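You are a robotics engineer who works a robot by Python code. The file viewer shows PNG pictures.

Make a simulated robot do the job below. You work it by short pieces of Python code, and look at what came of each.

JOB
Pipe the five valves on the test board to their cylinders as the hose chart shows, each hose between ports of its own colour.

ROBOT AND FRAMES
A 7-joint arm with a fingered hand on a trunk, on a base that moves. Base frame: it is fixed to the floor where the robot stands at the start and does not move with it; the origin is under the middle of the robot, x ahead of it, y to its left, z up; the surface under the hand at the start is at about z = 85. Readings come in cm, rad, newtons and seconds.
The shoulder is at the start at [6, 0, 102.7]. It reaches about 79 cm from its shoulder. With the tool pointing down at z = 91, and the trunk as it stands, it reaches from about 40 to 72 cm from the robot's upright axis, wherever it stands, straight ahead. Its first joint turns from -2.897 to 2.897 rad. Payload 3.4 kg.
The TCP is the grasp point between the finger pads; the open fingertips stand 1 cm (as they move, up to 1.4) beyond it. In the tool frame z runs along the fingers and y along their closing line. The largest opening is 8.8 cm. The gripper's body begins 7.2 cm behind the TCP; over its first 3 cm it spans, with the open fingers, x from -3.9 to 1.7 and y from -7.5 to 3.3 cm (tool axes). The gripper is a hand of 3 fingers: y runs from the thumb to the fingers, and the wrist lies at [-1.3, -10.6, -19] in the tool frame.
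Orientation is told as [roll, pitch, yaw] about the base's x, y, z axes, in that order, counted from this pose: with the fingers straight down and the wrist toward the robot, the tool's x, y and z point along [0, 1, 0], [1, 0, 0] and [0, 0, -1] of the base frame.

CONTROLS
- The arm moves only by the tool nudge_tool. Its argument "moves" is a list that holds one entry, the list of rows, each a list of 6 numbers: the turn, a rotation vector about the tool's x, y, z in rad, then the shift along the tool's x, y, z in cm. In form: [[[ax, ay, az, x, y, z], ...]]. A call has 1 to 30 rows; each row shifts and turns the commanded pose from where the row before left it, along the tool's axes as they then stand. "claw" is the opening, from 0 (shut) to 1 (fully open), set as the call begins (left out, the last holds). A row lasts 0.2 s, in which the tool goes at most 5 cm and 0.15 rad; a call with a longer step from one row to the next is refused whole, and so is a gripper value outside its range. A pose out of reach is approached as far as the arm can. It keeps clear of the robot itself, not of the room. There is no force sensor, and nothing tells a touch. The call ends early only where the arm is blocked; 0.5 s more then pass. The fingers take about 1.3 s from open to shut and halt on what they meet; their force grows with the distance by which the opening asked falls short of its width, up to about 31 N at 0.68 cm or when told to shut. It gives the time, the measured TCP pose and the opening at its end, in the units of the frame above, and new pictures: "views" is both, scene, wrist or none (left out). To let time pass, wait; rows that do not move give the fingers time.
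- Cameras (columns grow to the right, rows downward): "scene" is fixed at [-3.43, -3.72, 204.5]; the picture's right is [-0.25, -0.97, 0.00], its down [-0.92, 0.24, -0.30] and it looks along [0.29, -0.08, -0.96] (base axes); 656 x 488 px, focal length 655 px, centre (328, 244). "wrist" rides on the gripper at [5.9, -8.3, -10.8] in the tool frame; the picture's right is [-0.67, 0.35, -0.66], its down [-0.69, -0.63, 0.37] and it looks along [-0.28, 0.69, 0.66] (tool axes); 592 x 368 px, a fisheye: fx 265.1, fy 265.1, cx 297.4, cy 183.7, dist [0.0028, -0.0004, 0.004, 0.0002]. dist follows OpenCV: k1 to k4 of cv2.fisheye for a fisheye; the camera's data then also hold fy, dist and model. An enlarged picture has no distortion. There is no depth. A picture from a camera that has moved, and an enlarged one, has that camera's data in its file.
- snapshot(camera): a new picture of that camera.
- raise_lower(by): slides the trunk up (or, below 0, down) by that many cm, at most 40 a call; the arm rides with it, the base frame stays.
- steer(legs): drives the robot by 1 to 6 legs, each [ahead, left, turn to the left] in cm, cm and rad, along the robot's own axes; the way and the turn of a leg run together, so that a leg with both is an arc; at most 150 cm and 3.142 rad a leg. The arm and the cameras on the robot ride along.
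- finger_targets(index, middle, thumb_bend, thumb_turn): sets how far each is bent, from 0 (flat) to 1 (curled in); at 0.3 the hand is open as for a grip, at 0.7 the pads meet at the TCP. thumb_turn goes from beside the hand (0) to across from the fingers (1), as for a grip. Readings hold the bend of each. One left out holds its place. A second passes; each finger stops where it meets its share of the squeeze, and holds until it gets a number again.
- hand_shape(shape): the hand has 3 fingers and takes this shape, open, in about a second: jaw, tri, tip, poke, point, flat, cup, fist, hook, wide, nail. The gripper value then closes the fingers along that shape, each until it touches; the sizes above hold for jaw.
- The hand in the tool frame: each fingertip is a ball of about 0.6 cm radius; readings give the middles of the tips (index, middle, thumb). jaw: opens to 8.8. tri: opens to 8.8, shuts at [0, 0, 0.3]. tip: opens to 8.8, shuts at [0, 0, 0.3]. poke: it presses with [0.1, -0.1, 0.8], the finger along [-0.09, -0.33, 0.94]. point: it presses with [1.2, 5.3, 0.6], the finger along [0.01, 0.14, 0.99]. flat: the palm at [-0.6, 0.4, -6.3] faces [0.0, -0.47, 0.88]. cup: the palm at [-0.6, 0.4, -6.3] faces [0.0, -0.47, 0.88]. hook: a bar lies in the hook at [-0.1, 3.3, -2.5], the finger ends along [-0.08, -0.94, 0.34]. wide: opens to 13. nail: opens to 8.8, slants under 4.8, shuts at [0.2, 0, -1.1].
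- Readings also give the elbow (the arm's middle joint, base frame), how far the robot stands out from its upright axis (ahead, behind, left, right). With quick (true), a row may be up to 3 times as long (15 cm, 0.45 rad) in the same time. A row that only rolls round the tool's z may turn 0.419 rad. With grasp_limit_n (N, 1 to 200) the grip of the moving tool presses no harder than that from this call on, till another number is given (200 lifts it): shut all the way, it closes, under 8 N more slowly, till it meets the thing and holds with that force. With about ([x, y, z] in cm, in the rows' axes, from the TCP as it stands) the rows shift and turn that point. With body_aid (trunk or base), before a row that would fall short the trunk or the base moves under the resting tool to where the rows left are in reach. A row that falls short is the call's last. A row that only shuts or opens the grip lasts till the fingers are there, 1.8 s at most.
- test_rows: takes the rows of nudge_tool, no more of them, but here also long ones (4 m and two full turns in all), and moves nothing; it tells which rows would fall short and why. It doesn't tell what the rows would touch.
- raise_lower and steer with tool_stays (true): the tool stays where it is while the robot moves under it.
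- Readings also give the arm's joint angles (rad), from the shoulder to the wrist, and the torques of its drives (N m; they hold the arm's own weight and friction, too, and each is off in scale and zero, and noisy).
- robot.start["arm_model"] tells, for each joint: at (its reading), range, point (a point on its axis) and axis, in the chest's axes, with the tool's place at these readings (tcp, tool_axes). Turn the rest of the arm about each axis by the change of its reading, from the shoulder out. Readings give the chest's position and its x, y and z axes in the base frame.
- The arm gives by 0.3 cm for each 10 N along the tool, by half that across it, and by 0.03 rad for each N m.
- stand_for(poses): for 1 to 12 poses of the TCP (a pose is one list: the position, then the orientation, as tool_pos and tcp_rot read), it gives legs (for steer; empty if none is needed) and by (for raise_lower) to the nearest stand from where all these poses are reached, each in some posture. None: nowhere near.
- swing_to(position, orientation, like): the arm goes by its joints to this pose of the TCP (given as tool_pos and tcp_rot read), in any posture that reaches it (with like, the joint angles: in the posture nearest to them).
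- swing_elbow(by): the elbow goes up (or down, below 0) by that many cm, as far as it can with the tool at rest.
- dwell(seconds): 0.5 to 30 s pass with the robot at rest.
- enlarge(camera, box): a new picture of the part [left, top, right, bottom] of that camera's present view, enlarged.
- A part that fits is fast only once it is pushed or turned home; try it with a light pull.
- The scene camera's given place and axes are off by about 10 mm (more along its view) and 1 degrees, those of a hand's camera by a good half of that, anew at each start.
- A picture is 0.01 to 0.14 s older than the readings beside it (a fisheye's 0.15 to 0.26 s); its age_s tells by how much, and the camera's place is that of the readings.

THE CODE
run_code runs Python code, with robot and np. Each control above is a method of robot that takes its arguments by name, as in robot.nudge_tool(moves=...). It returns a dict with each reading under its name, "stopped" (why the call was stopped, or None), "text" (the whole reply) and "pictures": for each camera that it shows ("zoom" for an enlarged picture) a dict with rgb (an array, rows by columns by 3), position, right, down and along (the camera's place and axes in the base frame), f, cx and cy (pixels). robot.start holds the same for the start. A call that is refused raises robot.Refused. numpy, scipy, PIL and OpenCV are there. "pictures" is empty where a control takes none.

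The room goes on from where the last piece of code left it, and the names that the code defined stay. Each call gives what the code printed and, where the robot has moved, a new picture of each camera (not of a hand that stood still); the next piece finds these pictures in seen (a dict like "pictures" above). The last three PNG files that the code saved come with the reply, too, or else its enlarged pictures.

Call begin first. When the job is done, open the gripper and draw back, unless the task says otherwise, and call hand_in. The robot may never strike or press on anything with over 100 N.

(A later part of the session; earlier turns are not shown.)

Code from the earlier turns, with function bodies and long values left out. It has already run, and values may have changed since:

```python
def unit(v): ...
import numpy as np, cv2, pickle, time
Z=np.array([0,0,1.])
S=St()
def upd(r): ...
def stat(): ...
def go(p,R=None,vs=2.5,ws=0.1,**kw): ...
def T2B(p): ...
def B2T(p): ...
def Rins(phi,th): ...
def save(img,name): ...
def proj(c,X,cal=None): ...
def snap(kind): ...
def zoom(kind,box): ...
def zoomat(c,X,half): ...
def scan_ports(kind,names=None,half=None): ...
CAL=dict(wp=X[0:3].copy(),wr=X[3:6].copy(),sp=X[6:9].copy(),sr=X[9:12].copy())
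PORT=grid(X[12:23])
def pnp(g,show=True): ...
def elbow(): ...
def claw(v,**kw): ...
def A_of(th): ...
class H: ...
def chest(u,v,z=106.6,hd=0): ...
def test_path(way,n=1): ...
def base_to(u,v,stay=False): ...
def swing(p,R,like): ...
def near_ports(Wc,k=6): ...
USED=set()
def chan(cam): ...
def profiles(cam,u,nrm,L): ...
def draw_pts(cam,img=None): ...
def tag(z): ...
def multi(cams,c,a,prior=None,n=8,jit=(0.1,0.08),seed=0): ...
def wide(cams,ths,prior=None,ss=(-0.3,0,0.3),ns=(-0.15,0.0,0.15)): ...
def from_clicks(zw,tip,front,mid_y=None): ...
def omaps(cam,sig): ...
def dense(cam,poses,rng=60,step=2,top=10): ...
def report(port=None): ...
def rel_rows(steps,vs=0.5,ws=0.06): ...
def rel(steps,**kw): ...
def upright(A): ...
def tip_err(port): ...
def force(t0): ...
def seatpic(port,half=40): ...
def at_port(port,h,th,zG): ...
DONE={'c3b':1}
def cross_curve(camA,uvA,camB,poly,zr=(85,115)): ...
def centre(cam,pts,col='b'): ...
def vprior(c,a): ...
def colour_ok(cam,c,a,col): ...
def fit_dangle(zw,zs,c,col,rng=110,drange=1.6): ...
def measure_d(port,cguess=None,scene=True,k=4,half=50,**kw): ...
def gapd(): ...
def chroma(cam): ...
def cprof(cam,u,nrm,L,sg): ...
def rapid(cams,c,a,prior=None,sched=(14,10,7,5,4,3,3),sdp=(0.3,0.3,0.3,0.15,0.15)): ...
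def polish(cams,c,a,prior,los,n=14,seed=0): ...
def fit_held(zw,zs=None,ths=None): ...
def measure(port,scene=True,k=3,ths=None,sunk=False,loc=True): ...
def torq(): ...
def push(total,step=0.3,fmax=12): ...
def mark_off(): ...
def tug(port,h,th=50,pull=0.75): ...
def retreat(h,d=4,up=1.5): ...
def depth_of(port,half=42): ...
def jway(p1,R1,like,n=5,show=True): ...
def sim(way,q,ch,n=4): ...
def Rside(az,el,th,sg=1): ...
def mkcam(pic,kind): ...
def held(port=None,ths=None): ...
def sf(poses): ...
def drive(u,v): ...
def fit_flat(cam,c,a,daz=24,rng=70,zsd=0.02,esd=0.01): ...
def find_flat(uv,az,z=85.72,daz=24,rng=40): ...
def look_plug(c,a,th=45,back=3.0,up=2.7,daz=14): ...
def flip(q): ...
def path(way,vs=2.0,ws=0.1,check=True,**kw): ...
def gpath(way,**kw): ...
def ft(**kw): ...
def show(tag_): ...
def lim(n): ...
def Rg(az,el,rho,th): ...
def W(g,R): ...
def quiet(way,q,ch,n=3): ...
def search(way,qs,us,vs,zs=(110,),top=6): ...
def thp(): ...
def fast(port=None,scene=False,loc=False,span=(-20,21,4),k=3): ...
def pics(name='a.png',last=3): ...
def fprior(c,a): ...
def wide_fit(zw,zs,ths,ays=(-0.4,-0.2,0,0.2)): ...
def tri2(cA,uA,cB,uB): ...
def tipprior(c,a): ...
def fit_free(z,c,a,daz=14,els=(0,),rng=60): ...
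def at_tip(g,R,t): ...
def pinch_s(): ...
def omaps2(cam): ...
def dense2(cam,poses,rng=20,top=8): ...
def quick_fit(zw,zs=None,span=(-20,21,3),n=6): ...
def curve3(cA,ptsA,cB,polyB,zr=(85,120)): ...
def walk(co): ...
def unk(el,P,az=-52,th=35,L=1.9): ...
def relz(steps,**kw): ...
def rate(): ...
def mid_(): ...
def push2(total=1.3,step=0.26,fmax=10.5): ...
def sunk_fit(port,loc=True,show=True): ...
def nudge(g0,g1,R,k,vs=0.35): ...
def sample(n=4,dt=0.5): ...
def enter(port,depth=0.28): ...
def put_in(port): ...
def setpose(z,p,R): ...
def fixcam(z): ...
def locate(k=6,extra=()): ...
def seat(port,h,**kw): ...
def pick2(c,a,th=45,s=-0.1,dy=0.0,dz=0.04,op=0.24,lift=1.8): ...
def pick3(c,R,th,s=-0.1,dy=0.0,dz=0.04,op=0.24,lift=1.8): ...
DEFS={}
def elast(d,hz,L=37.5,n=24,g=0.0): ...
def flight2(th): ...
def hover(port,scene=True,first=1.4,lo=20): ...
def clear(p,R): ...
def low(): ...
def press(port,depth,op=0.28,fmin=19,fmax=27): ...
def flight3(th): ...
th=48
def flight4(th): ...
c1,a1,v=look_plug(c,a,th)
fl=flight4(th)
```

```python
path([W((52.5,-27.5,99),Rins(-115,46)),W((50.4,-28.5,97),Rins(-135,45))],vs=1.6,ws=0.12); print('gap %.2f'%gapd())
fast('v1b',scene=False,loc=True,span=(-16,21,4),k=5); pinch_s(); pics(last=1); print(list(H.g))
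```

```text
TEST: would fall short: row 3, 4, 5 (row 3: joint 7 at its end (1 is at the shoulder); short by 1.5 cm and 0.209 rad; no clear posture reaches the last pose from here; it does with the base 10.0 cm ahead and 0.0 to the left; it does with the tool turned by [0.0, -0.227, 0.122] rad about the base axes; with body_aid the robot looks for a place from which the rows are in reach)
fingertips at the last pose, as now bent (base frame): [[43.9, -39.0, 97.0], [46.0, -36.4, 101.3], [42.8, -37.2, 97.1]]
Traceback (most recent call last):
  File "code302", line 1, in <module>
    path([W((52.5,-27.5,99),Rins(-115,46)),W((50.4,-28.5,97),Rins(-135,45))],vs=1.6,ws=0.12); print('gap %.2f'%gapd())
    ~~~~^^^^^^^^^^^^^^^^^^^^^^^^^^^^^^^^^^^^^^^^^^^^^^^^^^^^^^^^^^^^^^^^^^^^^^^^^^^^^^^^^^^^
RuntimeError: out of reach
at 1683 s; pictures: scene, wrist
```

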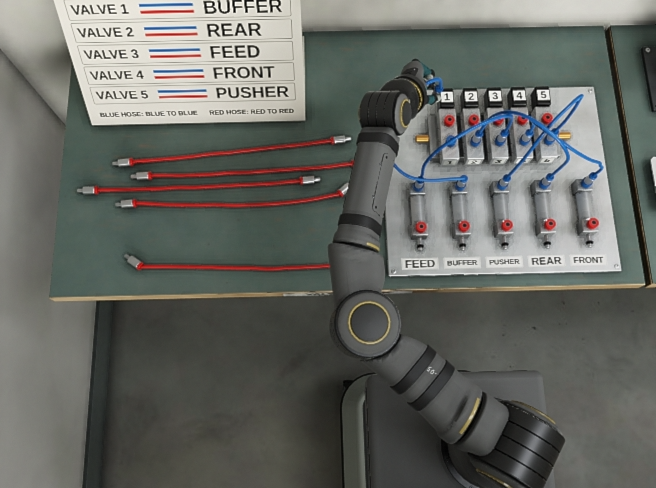

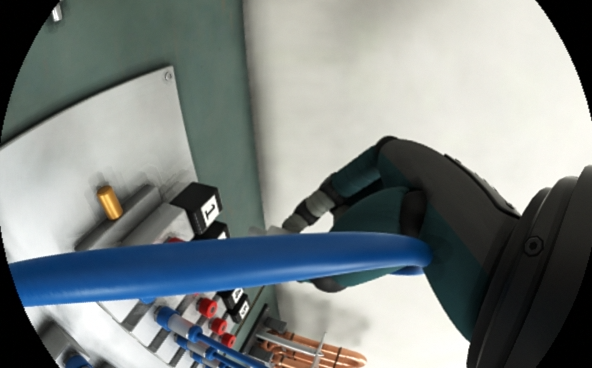

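```python
stat(); print(elbow())
way=[W((52.5,-27.5,99),Rins(-115,46)),W((50.4,-28.5,97),Rins(-135,45)),W((50.1,-28.7,93.2),Rins(-135,45)),W((50.1,-28.7,96),Rins(-135,49))]
q=sim(way,S.q,(S.cp,S.cR))
out=search([(S.p,S.R)]+way,[S.q],(-10,-6,-2,1),(-30,-25,-20,-15),zs=(110,))
```

```text
t 1683.2 p [ 48.79 -35.71 100.73] rpy [-0.732, -0.003, -0.12] w 0.95 q [-1.007  1.442 -1.587  1.25  -2.136 -0.782  2.733] chest [-16.04 -27.15 110.16] base [-15.86, -27.35, -0.207]
[ 12.92   -9.937 113.54 ]
[ 52.567 -27.356  99.222] q [-0.657  1.781 -2.261  0.782 -1.796 -1.479  3.002] err 6.14 elbow [ 18.084 -16.138 106.853] wrist [ 48.231 -11.774 113.821]
[ 50.515 -28.385  97.219] q [-0.365  1.59  -2.275  0.142 -1.856 -1.782  3.002] err 18.49 elbow [ 21.254 -22.998 111.875] wrist [ 50.692 -12.516 111.877]
[ 50.215 -28.585  93.419] q [-0.497  1.771 -2.274  0.472 -1.846 -1.706  3.002] err 16.44 elbow [ 20.012 -19.776 107.162] wrist [ 50.446 -12.787 108.329]
[ 50.204 -28.596  96.23 ] q [-0.414  1.642 -2.252  0.289 -1.827 -1.724  3.002] err 17.43 elbow [ 20.951 -21.799 110.448] wrist [ 50.988 -13.274 111.699]
none
at 1683 s; pictures: none, as the robot has not moved
```

```python
def via_base(q,b0,b1,pose_,n=8):
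    for t in np.linspace(0,1,n+1)[1:]:
        b=np.array(b0)*(1-t)+np.array(b1)*t; r=quiet([pose_],q,chest(*b)); q=np.array(r[4])
        if r[0]>0.3: return None
    return q
b0=B2T(S.cp); res=[]
for u in (-8,-4,0):
    for v in (-10,-4,2,8):
        for zc in (110,102):
            q=via_base(S.q.copy(),b0,(u,v,zc),(S.p,S.R),n=5)
            if q is None: continue
            r=quiet(way,q,chest(u,v,zc)); res.append((r[0],r[1],u,v,zc,np.round(r[4],2)))
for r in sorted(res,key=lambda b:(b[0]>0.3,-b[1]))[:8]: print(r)
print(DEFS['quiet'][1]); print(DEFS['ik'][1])
```

```text
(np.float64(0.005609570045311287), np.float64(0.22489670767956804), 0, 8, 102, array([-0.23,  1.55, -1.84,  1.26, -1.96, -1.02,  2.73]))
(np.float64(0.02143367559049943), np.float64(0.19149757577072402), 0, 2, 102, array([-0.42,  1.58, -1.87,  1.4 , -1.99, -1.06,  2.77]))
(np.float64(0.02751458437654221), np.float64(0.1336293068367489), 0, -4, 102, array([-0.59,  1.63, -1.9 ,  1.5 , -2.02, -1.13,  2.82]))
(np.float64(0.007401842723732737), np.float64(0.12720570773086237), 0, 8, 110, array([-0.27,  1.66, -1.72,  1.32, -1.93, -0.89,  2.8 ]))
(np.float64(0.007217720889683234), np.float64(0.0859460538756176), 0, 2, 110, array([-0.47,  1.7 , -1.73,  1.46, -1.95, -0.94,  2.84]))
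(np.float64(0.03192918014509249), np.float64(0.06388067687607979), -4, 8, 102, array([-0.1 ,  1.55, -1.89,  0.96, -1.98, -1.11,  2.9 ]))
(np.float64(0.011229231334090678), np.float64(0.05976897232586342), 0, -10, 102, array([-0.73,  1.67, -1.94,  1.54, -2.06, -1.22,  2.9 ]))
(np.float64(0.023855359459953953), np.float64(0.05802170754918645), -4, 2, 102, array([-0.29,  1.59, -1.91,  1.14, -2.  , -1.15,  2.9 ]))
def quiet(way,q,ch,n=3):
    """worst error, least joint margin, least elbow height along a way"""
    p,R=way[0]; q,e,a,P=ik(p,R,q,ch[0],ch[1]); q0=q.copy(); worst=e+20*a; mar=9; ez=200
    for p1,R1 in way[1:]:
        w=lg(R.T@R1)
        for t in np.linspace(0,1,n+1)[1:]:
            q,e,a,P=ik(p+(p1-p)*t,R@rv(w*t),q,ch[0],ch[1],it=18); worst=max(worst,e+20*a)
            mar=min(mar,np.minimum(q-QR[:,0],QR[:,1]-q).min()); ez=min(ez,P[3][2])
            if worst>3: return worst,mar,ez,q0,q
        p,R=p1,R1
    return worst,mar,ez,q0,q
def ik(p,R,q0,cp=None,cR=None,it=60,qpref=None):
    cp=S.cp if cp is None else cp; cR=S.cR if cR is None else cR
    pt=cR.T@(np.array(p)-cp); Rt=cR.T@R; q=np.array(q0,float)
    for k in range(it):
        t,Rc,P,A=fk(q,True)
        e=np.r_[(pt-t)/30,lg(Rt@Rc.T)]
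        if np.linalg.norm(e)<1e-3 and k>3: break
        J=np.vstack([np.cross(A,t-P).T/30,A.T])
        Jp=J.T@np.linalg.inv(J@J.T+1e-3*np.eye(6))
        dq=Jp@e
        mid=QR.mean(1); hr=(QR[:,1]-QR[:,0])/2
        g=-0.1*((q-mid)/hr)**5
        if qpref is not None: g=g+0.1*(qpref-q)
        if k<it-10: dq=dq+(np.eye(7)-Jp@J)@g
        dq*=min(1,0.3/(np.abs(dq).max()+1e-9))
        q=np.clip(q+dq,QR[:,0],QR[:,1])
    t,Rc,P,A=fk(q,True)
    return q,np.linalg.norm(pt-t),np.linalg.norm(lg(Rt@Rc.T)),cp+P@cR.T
at 1683 s; pictures: none, as the robot has not moved
```

```python
p0=S.p.copy(); base_to(-1,6,stay=True); stat(); print(elbow(),'moved',S.p-p0,'gap %.2f'%gapd())
way=[W((52.5,-27.5,99),Rins(-110,46)),W((50.4,-28.5,97),Rins(-128,45)),W((50.1,-28.7,93.2),Rins(-128,45)),W((50.1,-28.7,96),Rins(-128,49))]
q=sim(way,S.q,(S.cp,S.cR)); print(test_path(way))
```

```text
t 1691.1 p [ 48.76 -35.92 100.82] rpy [-0.731, 0.001, -0.119] w 0.94 q [-0.272  0.806 -1.03   1.66  -1.478 -0.344  1.082] chest [  0.22   5.98 110.33] base [0.35, 6.03, -0.204]
[ 25.243   8.188 127.02 ] moved [-0.03 -0.21  0.09] gap 2.21
[ 52.554 -27.351  99.222] q [-0.436  1.278 -1.412  1.556 -1.904 -0.464  2.171] err 0.00 elbow [ 29.215  13.384 117.346] wrist [ 46.807 -12.194 113.759]
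[ 50.5   -28.372  97.219] q [-0.383  1.618 -1.657  1.396 -1.994 -0.778  2.711] err 0.01 elbow [ 30.457  12.411 109.4  ] wrist [ 49.871 -11.982 111.539]
[ 50.2   -28.572  93.419] q [-0.385  1.709 -1.636  1.406 -1.921 -0.745  2.729] err 0.01 elbow [ 30.258  12.373 106.972] wrist [ 49.57  -12.183 107.74 ]
[ 50.19  -28.584  96.23 ] q [-0.374  1.619 -1.651  1.427 -1.886 -0.782  2.653] err 0.01 elbow [ 30.518  12.163 109.355] wrist [ 48.928 -13.006 111.389]
True
at 1691 s; pictures: scene, wrist
```

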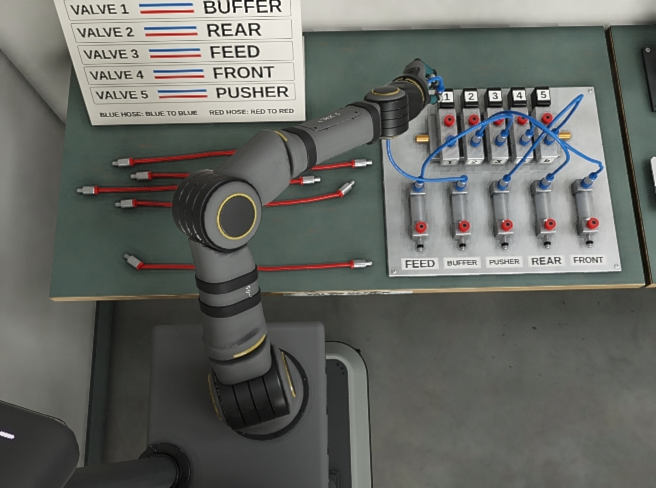

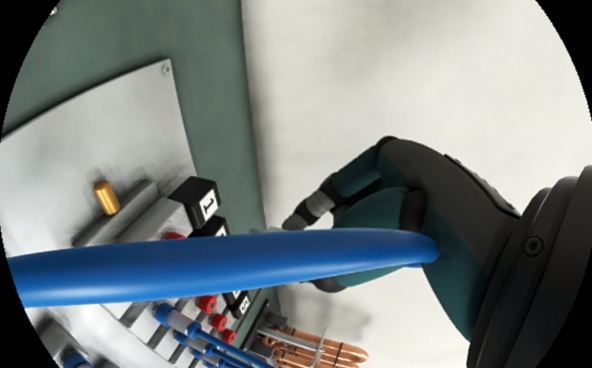

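```python
upd(robot.swing_elbow(by=5)); stat(); print(elbow(),'gap %.2f'%gapd())
q=sim(way,S.q,(S.cp,S.cR)); print(test_path(way))
```

```text
t 1692.5 p [ 48.62 -35.88 100.65] rpy [-0.731, -0.001, -0.12] w 0.94 q [ 0.133  0.571 -0.443  1.662 -2.192 -0.051  1.475] chest [  0.24   5.75 110.05] base [0.35, 6.02, -0.204]
[ 21.432   1.793 130.54 ] gap 2.21
[ 52.554 -27.351  99.222] q [-0.438  1.228 -1.376  1.563 -1.987 -0.432  2.207] err 0.00 elbow [ 28.953  13.065 118.205] wrist [ 46.807 -12.193 113.755]
[ 50.5   -28.372  97.219] q [-0.393  1.604 -1.65   1.405 -2.011 -0.774  2.713] err 0.01 elbow [ 30.472  12.429 109.469] wrist [ 49.871 -11.982 111.534]
[ 50.2   -28.572  93.419] q [-0.394  1.703 -1.637  1.416 -1.926 -0.747  2.726] err 0.01 elbow [ 30.286  12.39  106.87 ] wrist [ 49.571 -12.183 107.735]
[ 50.19  -28.584  96.23 ] q [-0.382  1.615 -1.655  1.436 -1.889 -0.786  2.65 ] err 0.01 elbow [ 30.534  12.162 109.203] wrist [ 48.928 -13.006 111.385]
True
at 1693 s; pictures: scene, wrist
```

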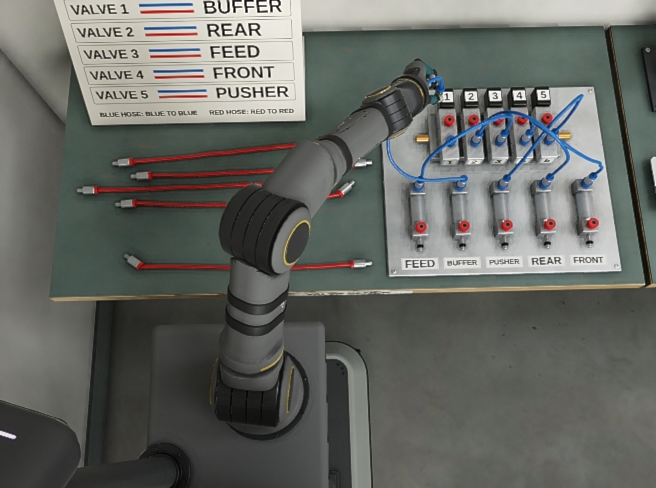

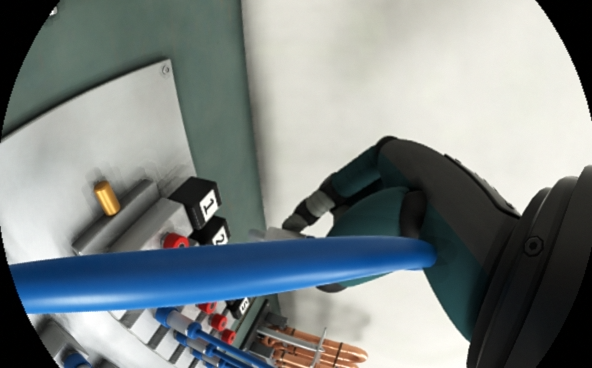

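```python
path(way[:2],vs=1.5,ws=0.1); stat(); print(elbow(),'gap %.2f'%gapd())
fast('v1b',scene=False,loc=True,span=(-16,21,4),k=5); pinch_s(); pics(last=1); print(list(H.g))
```

```text
t 1694.9 p [ 43.81 -38.28  97.37] rpy [-0.785, 0.001, -0.873] w 0.71 q [-0.386  1.482 -1.522  1.393 -2.217 -0.686  2.8  ] chest [  0.28   5.77 110.05] base [0.35, 6.02, -0.204]
[ 30.299  12.515 112.5  ] gap 2.11
  pnp n 4 worst 0.25 true-read [-0.16  0.07  0.02]
t1695 score 0.75/0.00 th 48.9 ay -0.11 c [-0.076 -0.072  0.269] dtip -0.00 axis [-0.122  0.012 -0.992] tip-port [0.03  0.219 2.973]
   hole shift None gap 2.11
pinch at s 0.05, plug outward by 0.05, gap 2.11
['v1b', 'v1r', 'v2r', 'v3r']
at 1695 s; pictures: scene, wrist, a.png
```

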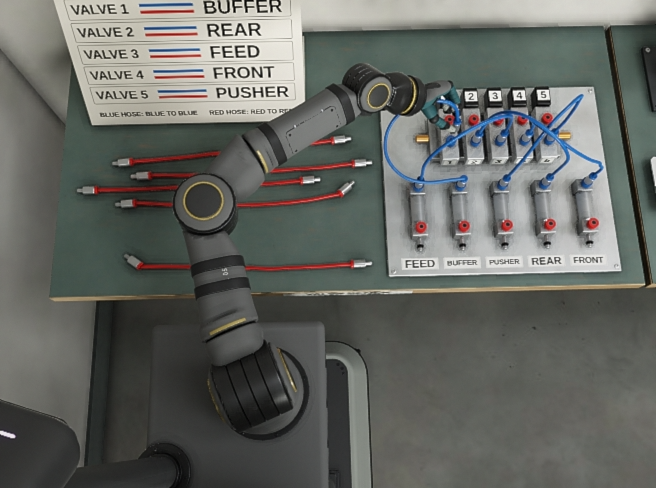

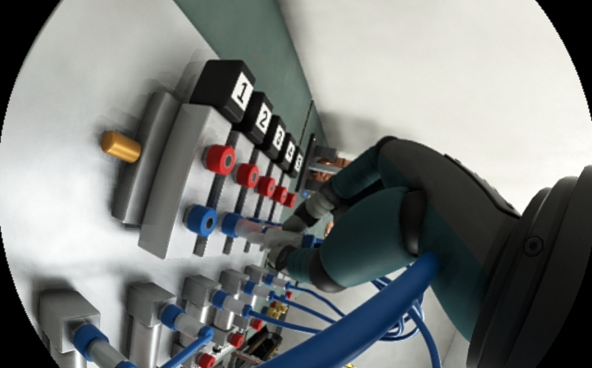

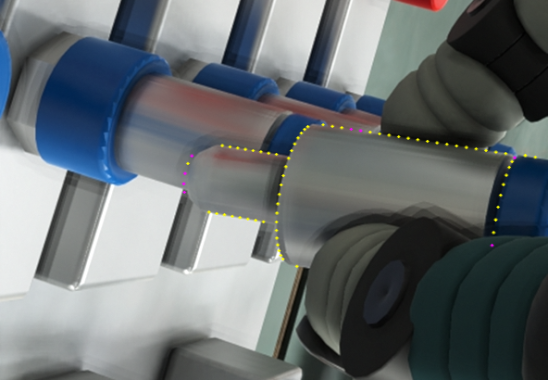

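```python
ok=hover('v1b',scene=True); print(ok,S.q)
if ok:
    d=put_in('v1b'); print('depth',d)
pics(last=2)
```

```text
pnp n 4 worst 0.28 true-read [-0.03  0.09  0.09]
t1696 score 0.67/0.48 th 49.3 ay -0.11 c [-0.1   -0.042  0.316] dtip 0.02 axis [-0.013  0.002 -1.   ] tip-port [ 0.042 -0.045  1.542]
   hole shift [-0.114 -0.034] gap 2.11
  pnp n 4 worst 0.39 true-read [-0.04  0.09  0.15]
t1697 score 0.70/0.57 th 49.4 ay -0.11 c [-0.095 -0.04   0.32 ] dtip 0.11 axis [-0.007 -0.001 -1.   ] tip-port [-0.007  0.001  0.463]
   hole shift [0.149 0.124] gap 2.11
True [-0.426  1.478 -1.443  1.51  -2.143 -0.515  2.819]
entered, force [-0.4 -0.1 -1. ]
push 0.27/4/0.05 0.47/3/0.06 0.54/7/0.06 0.47/8/0.16 0.65/11/0.16
  pnp n 3 worst 22.44 true-read [-0.94  1.95  0.84]
sunk: score 0.24 depth 0.17 tilt [ 0.29 -0.5  -0.81] tip [-0.05 -0.05 -0.17] pinch-port [-0.83  2.02  2.15]
pinch at s -0.90, plug outward by 0.48, gap 1.96
depth 0.16895324614702645
at 1702 s; pictures: scene, wrist, a.png
```

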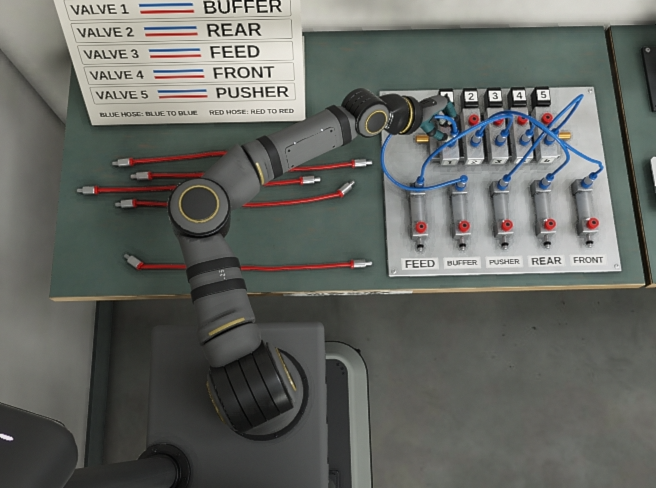

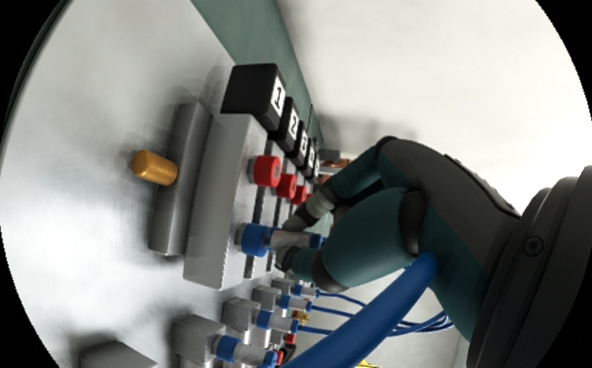

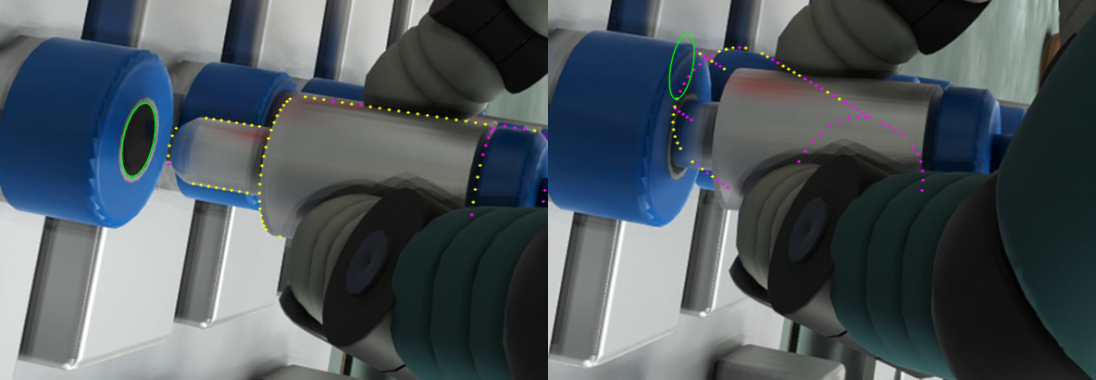

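```python
def locate(k=6,extra=()):
    Wc=snap('wrist'); names=list(dict.fromkeys(list(extra)+near_ports(Wc,k))); g=scan_ports('wrist',names)
    g={n:v for n,v in g.items() if n not in USED and n not in BUSY}
    def fallback(why):
        H.p,H.R,H.cj=S.p+H.good[0],H.good[1]@S.R,CAL; H.g={}; print('  pnp fallback:',why)
    if len(g)<2: return fallback('few ports %s'%list(g))
    g={n:(setpose(c,Wc['p'],Wc['R']),mu,ax) for n,(c,mu,ax) in g.items()}
    for it in range(3):
        H.p,H.R,H.cj=pnp(g,show=False); res={n:np.linalg.norm(proj(c,PORT[n],H.cj)-mu) for n,(c,mu,ax) in g.items()}; bad=max(res,key=res.get)
        if res[bad]<1.2 or len(g)<4: break
        if it<2: g.pop(bad)
    if res[bad]>3 or np.linalg.norm(H.p-S.p)>0.8: return fallback('bad %.1f %s'%(res[bad],list(g)))
    H.g=g; H.good=(H.p-S.p,H.R@S.R.T); print('  pnp n %d worst %.2f true-read'%(len(g),res[bad]),np.round(B2T(H.p-S.p),2))
BUSY={'v1b'}
H.good=(T2B([-0.04,0.09,0.15]),np.eye(3))
sunk_fit('v1b'); pics(last=1)
```

```text
pnp n 2 worst 0.03 true-read [-0.02 -0.03 -0.03]
sunk: score 0.64 depth 0.68 tilt [-0.07  0.03 -1.  ] tip [-0.01  0.03 -0.68] pinch-port [0.06 0.06 1.27]
pinch at s 0.31, plug outward by 0.03, gap 1.96
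at 1702 s; pictures: a.png
```

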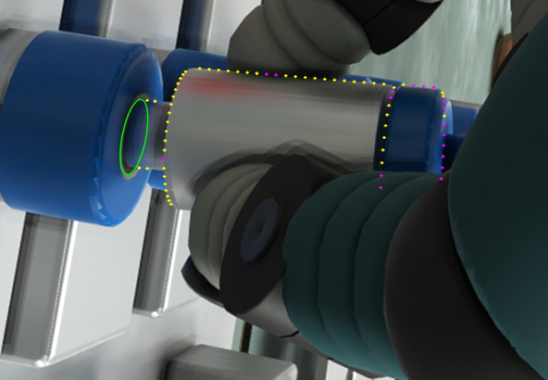

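```python
ok=seat('v1b',-128,depth=0.68); print(ok,S.q); save(H.seat,'a.png')
```

```text
pnp n 3 worst 0.29 true-read [-0.08 -0.02  0.07]
seat: gap 3.56 0.78/-1 1.00/-0 1.27/1 1.55/1
  pnp fallback: bad 3.1 ['v1r', 'v2r', 'v4r']
DEPTH v1b 0.73 (score 0.13)
False [-0.375  1.466 -1.457  1.429 -2.164 -0.63   2.775]
at 1715 s; pictures: scene, wrist, a.png
```

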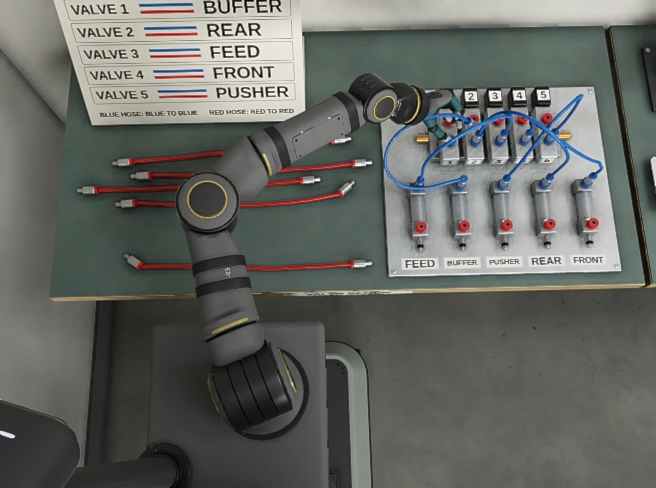

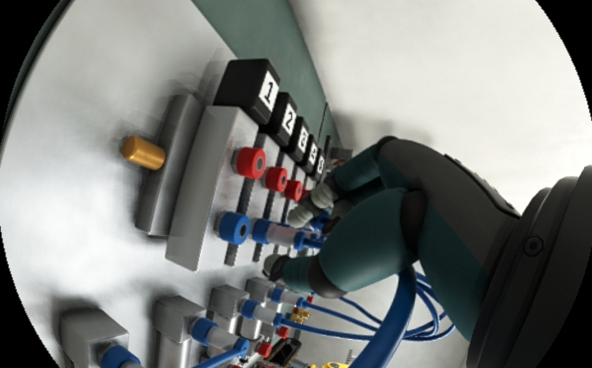

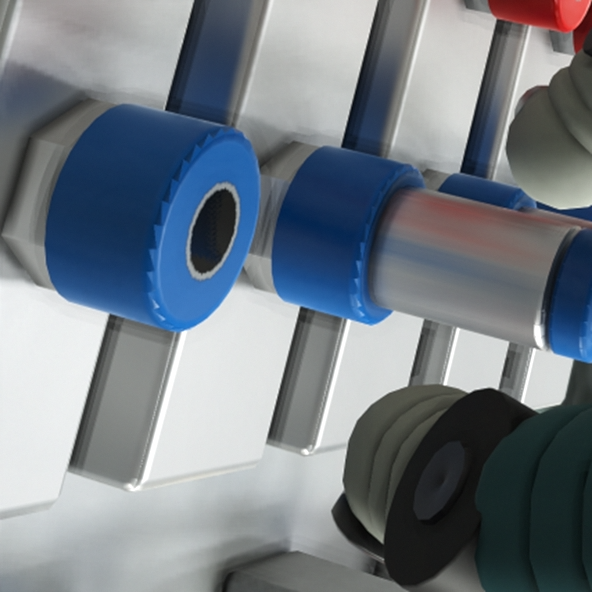

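```python
USED.discard('v1b'); BUSY=set(); DONE.pop('v1b',None)
sc=snap('scene'); save(zoomat(sc,T2B([51,-28,98]),60)['rgb'],'a.png')
Wc=snap('wrist'); save(zoom('wrist',[260,150,380,270])['rgb'],'b.png'); print(S.tips,S.w)
```

```text
[[ 0.01  1.78  0.32]
 [-0.75 -0.3  -3.99]
 [-0.04 -1.86  0.4 ]] 2.3
at 1715 s; pictures: a.png, b.png
```

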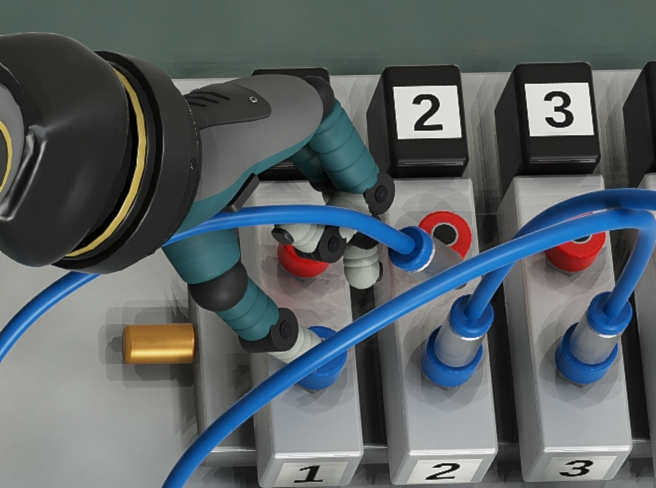

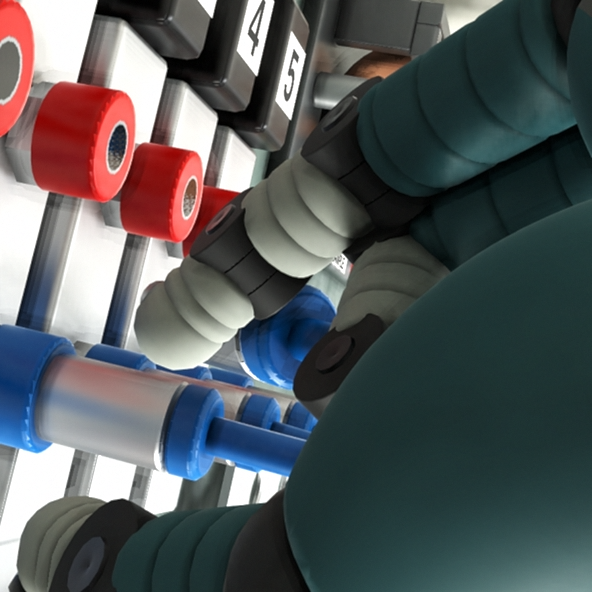

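```python
way=[W((51.5,-26.5,98),Rins(-125,47)),W((52,-19,97),Rins(-105,46))]
print([round(clear(*w),1) for w in way]); path(way,vs=1.0,ws=0.06)
sc=snap('scene'); save(zoomat(sc,T2B([50,-20,95]),80)['rgb'],'a.png')
```

```text
[9, 9]
at 1719 s; pictures: scene, wrist, a.png
```

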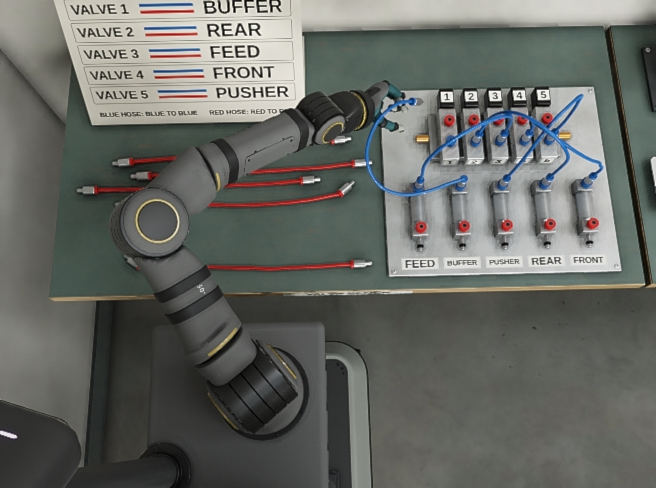

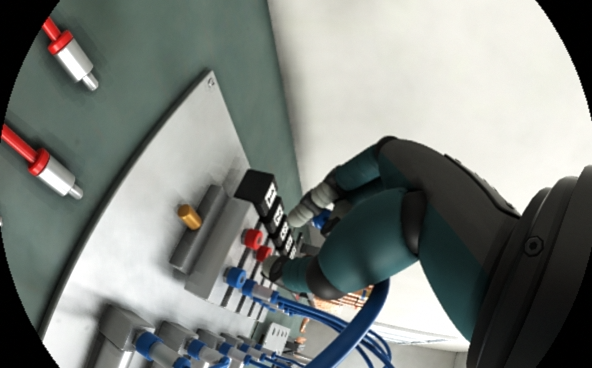

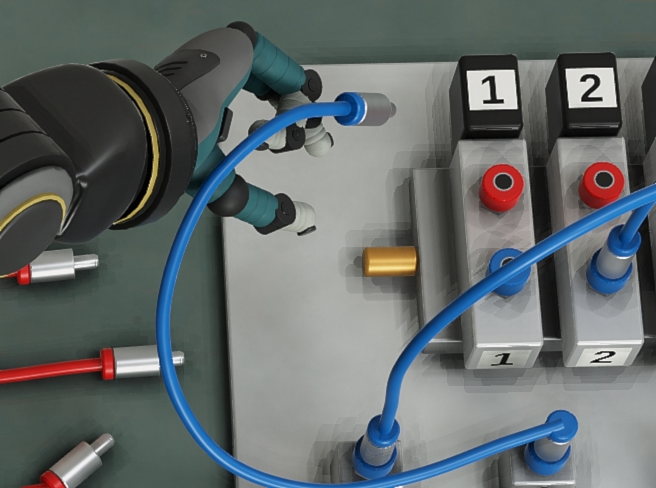

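```python
way=[W((51,-11,97),Rins(-55,46))]
q=sim(way,S.q,(S.cp,S.cR)); path(way,vs=1.2,ws=0.08); stat()
way2=[W((45,-4,96),Rins(-5,46)),W((36,-1,93),Rins(45,46)),W((34.5,-1,87.5),Rins(55,55))]
b0=B2T(S.cp)
for b in [(-12,0,110),(-12,-10,110),(-14,-20,110),(-16,5,110)]:
    q=via_base(S.q.copy(),b0,b,(S.p,S.R),n=6)
    if q is not None: r=quiet([(S.p,S.R)]+way2,q,chest(*b)); print(b,round(r[0],2),round(r[1],2),np.round(q,2),np.round(r[4],2))
```

```text
[ 50.909 -10.87   97.222] q [ 1.36   0.522  1.049  2.187 -2.856  0.258  1.353] err 0.03 elbow [ 11.159  -7.683 131.715] wrist [ 35.204  -6.877 111.773]
t 1722.5 p [ 47.61 -21.06  97.39] rpy [-0.763, 0.001, 0.403] w 2.33 q [ 1.33   0.517  1.021  2.182 -2.875  0.255  1.382] chest [  0.28   5.88 110.25] base [0.35, 6.02, -0.204]
(-12, 0, 110) 0.02 0.17 [ 0.78  0.7   0.77  1.76 -2.14  0.3   0.76] [ 0.54  0.89  0.27  1.51 -2.67 -1.34 -0.16]
(-12, -10, 110) 0.02 0.21 [ 0.55  0.69  0.79  1.78 -2.05  0.5   0.81] [ 0.44  0.85  0.41  1.64 -2.62 -1.14 -0.03]
(-14, -20, 110) 0.02 0.29 [ 0.24  0.8   0.74  1.58 -1.88  0.67  0.73] [ 0.19  0.91  0.4   1.53 -2.53 -1.05  0.1 ]
(-16, 5, 110) 0.01 0.3 [ 0.46  0.73  0.27  1.49 -1.89  0.01  0.66] [ 0.42  1.06  0.03  1.14 -2.55 -1.58 -0.19]
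at 1723 s; pictures: scene, wrist
```

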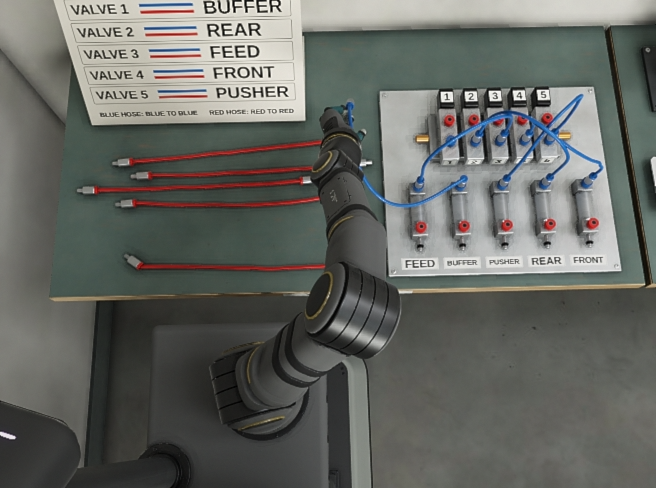

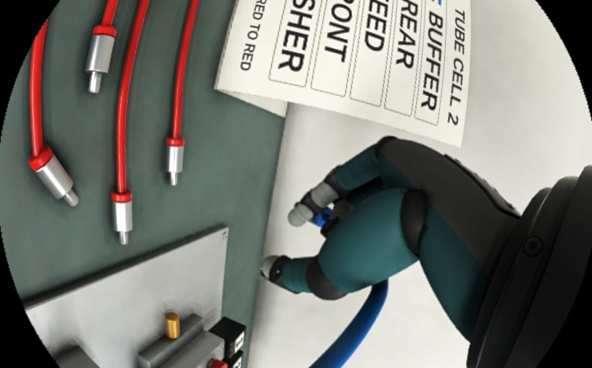

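```python
base_to(-14,-20,stay=True); stat()
way2=[W((45,-4,96),Rins(-5,46)),W((36,-1,93),Rins(45,46))]
path(way2,vs=1.2,ws=0.08); stat()
sc=snap('scene'); save(zoomat(sc,T2B([38,-5,90]),90)['rgb'],'a.png')
```

```text
t 1729.2 p [ 47.68 -21.17  97.18] rpy [-0.764, 0.004, 0.403] w 2.33 q [ 0.206  0.789  0.681  1.578 -1.866  0.641  0.749] chest [-17.76 -16.77 110.16] base [-17.42, -16.57, -0.205]
t 1734.2 p [34.84 -8.54 93.21] rpy [-0.773, 0.0, 2.148] w 2.61 q [ 0.501  0.833  0.719  1.714 -2.517 -0.848  0.099] chest [-17.77 -16.81 110.16] base [-17.41, -16.56, -0.205]
at 1734 s; pictures: scene, wrist, a.png
```

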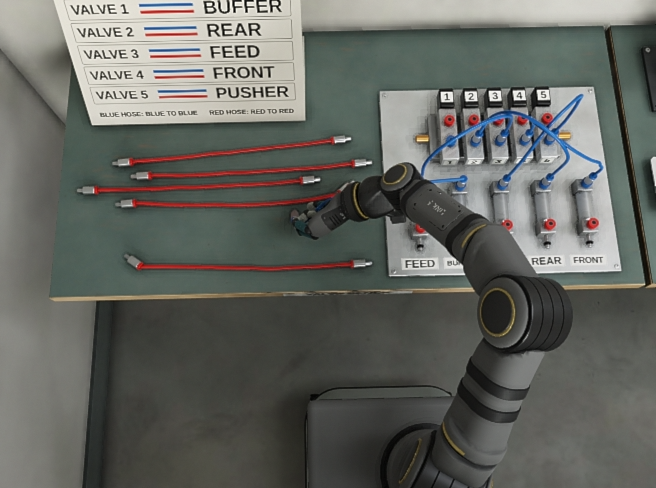

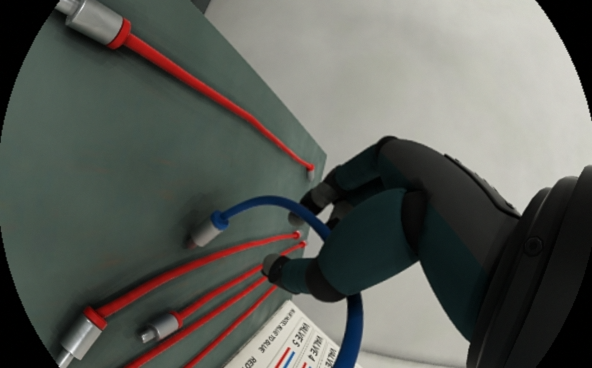

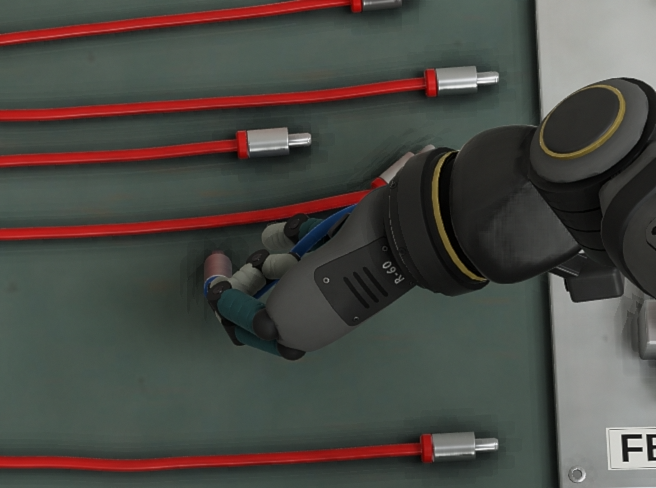

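```python
claw(0.6,grasp_limit_n=200)
way=[W((35,3,91),Rins(55,70)),W((33,3,90),Rins(55,92)),W((29,0,96),Rins(55,95))]
q=sim(way,S.q,(S.cp,S.cR)); path(way,vs=1.0,ws=0.08)
sc=snap('scene'); save(zoomat(sc,T2B([38,-5,90]),110)['rgb'],'a.png')
```

```text
[34.969  2.955 91.267] q [-0.133  0.897  0.198  1.272 -2.571 -1.251  0.504] err 0.01 elbow [ 14.325 -16.585 123.79 ] wrist [ 40.6    -7.46  109.546]
[33.028  3.04  90.268] q [-0.454  1.082 -0.198  0.945 -2.484 -1.594  0.795] err 0.01 elbow [ 14.562 -10.068 119.426] wrist [ 42.805  -1.45  109.201]
[29.036  0.052 96.265] q [-0.607  0.827 -0.426  1.259 -2.422 -1.665  0.724] err 0.00 elbow [ 10.472  -9.256 125.515] wrist [ 39.38   -3.628 115.068]
at 1740 s; pictures: scene, wrist, a.png
```

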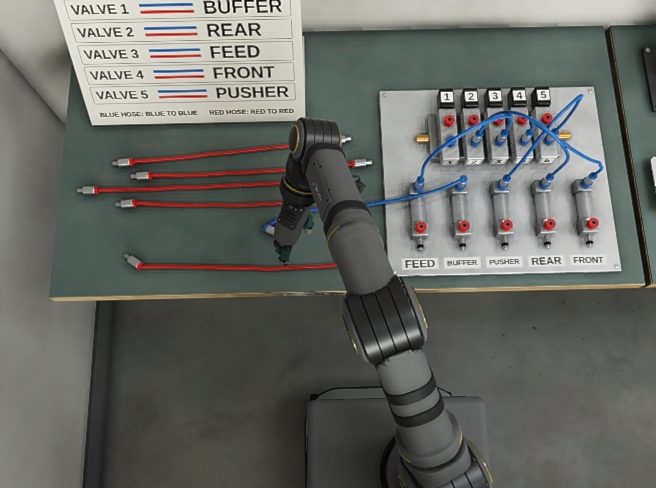

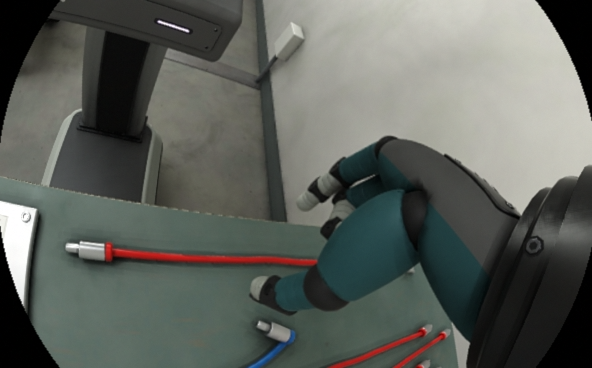

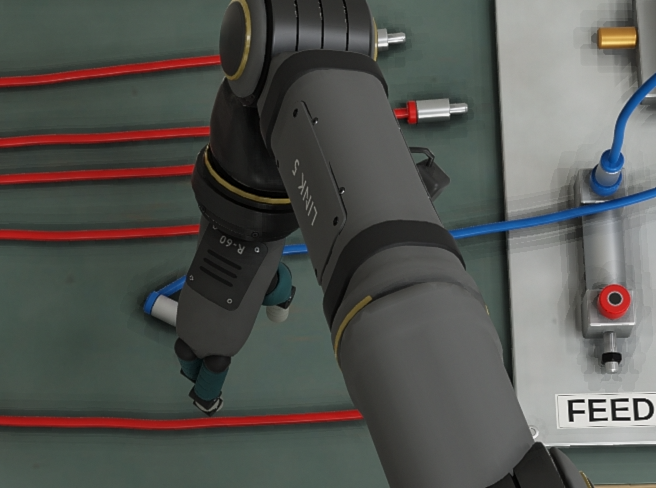

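```python
path([W((24,-8,104),Rins(55,80))],vs=2); drive(-26,-25)
sc=snap('scene'); save(zoomat(sc,T2B([36,3,86]),45)['rgb'],'a.png')
save(robot.start['pictures']['scene']['rgb'],'b.png')
```

```text
at 1744 s; pictures: scene, wrist, a.png, b.png
```

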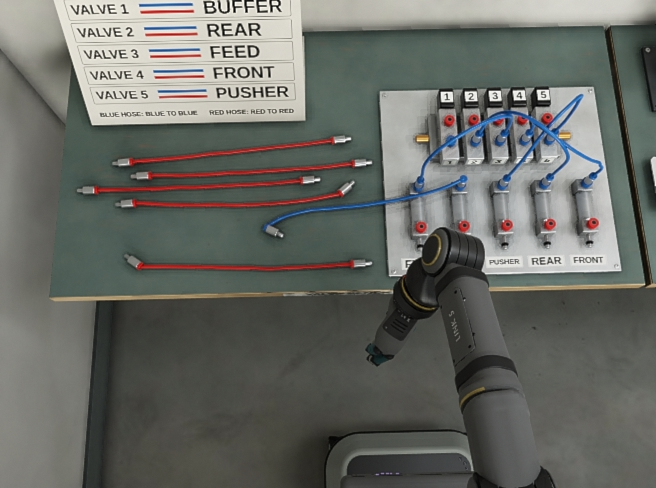

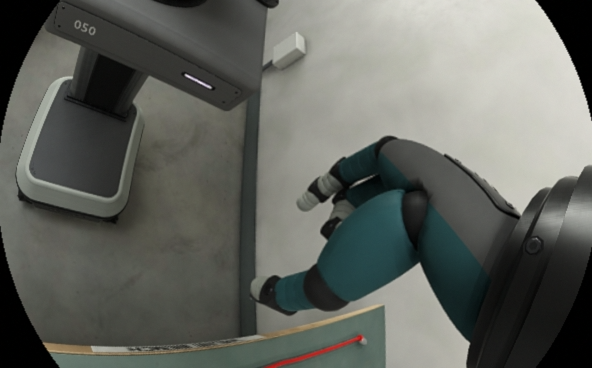

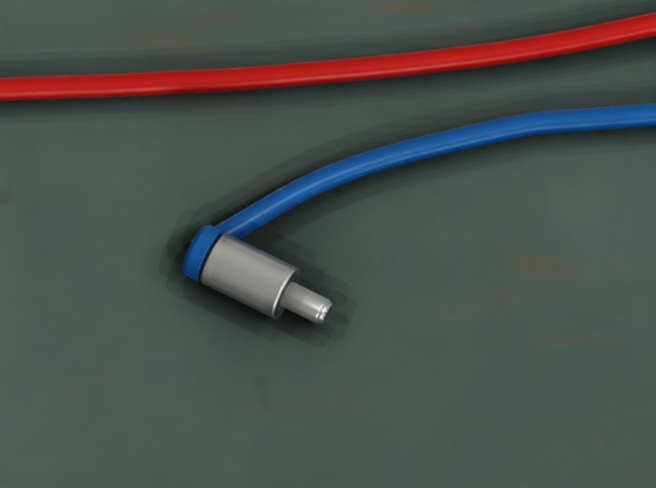

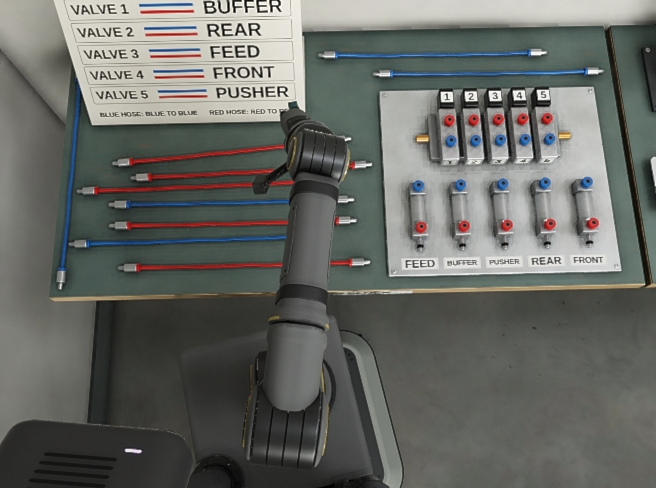

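```python
H.col='b'; c,a,zs,v=find_flat((35.0,4.6),-120)
drive(-30,-10); print(B2T(S.p))
Rv=Rg(100,0,0,10)
swing(T2B([14,3,104]),Rv,[0.3,0.4,0.2,1.8,0.6,1.0,-0.6])
upd(robot.hand_shape(shape='poke')); print(S.tips)
drive(-12,-10); print(B2T(S.p))
```

```text
plug [35.177  4.95  85.72 ] az -117.9 score 0.75
[  7.95    1.994 104.34 ]
swing q [ 0.072 -0.094  0.295  2.231  0.382  0.368 -0.204] elbow [-23.163  -9.037 136.35 ]
[[ 0.09  0.48  0.38]
 [-0.68 -0.16 -3.5 ]
 [ 1.09  0.16 -3.1 ]]
[ 31.823   3.066 104.02 ]
at 1753 s; pictures: scene, wrist, 2792_zoom.png
```

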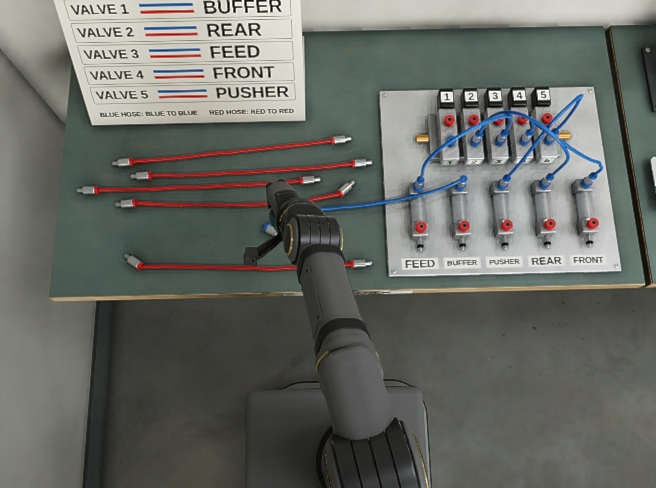

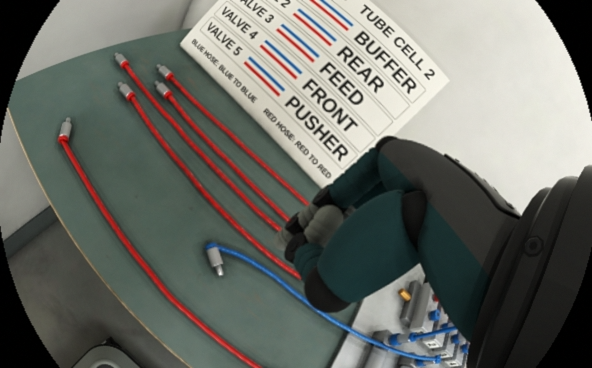

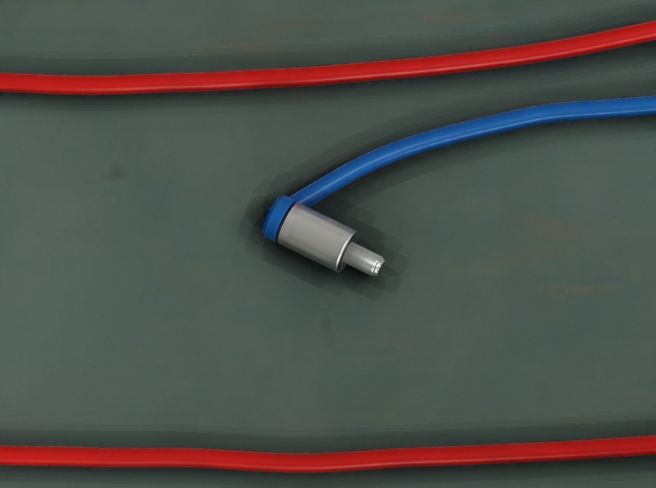

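```python
col=B2T(c-1.66*a); print(col)
def arc_pt(az,r=3.2,z=85.75): return (col[0]+0.2+r*np.cos(np.radians(az)),col[1]+r*np.sin(np.radians(az)),z)
t=S.tips[0].copy()
path([at_tip(arc_pt(-92,z=89),Rv,t)],vs=2); path([at_tip(arc_pt(-92),Rv,t)],vs=0.6)
path([at_tip(arc_pt(az),Rv,t) for az in (-110,-130,-150,-170)],vs=0.4,check=False)
Wc=snap('wrist'); save(zoomat(Wc,T2B(col),70)['rgb'],'a.png')
```

```text
[35.953  6.417 85.72 ]
at 1759 s; pictures: scene, wrist, a.png
```

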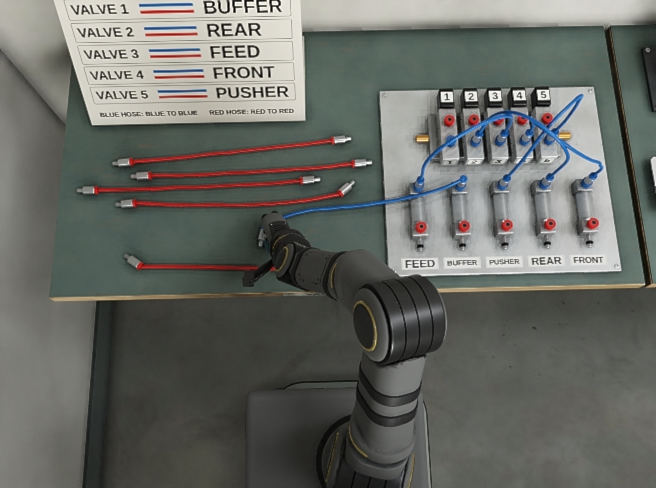

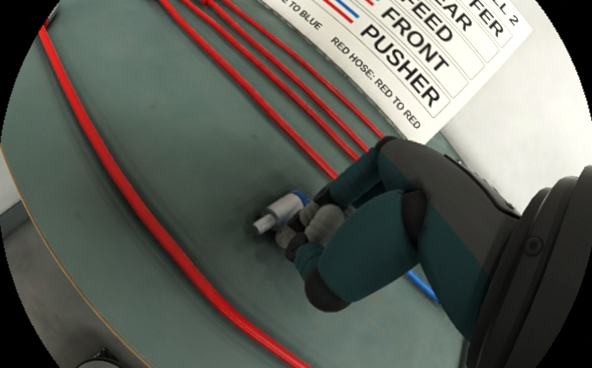

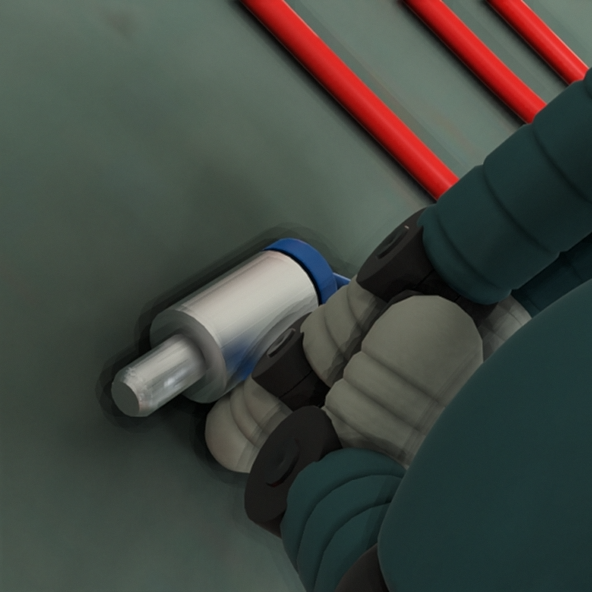

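```python
path([at_tip(arc_pt(az,r=r_),Rv,t) for az,r_ in ((-188,3.4),(-205,3.7),(-220,4.0),(-230,4.2))],vs=0.4,check=False)
go(S.p+Z*4,S.R,vs=1); path([W((33,-2,100),Rg(100,0,0,35))],vs=2)
upd(robot.hand_shape(shape='tip')); claw(0.26,grasp_limit_n=200)
sc=snap('scene'); save(zoomat(sc,T2B([36,5,86]),45)['rgb'],'a.png')
```

```text
at 1768 s; pictures: scene, wrist, a.png
```

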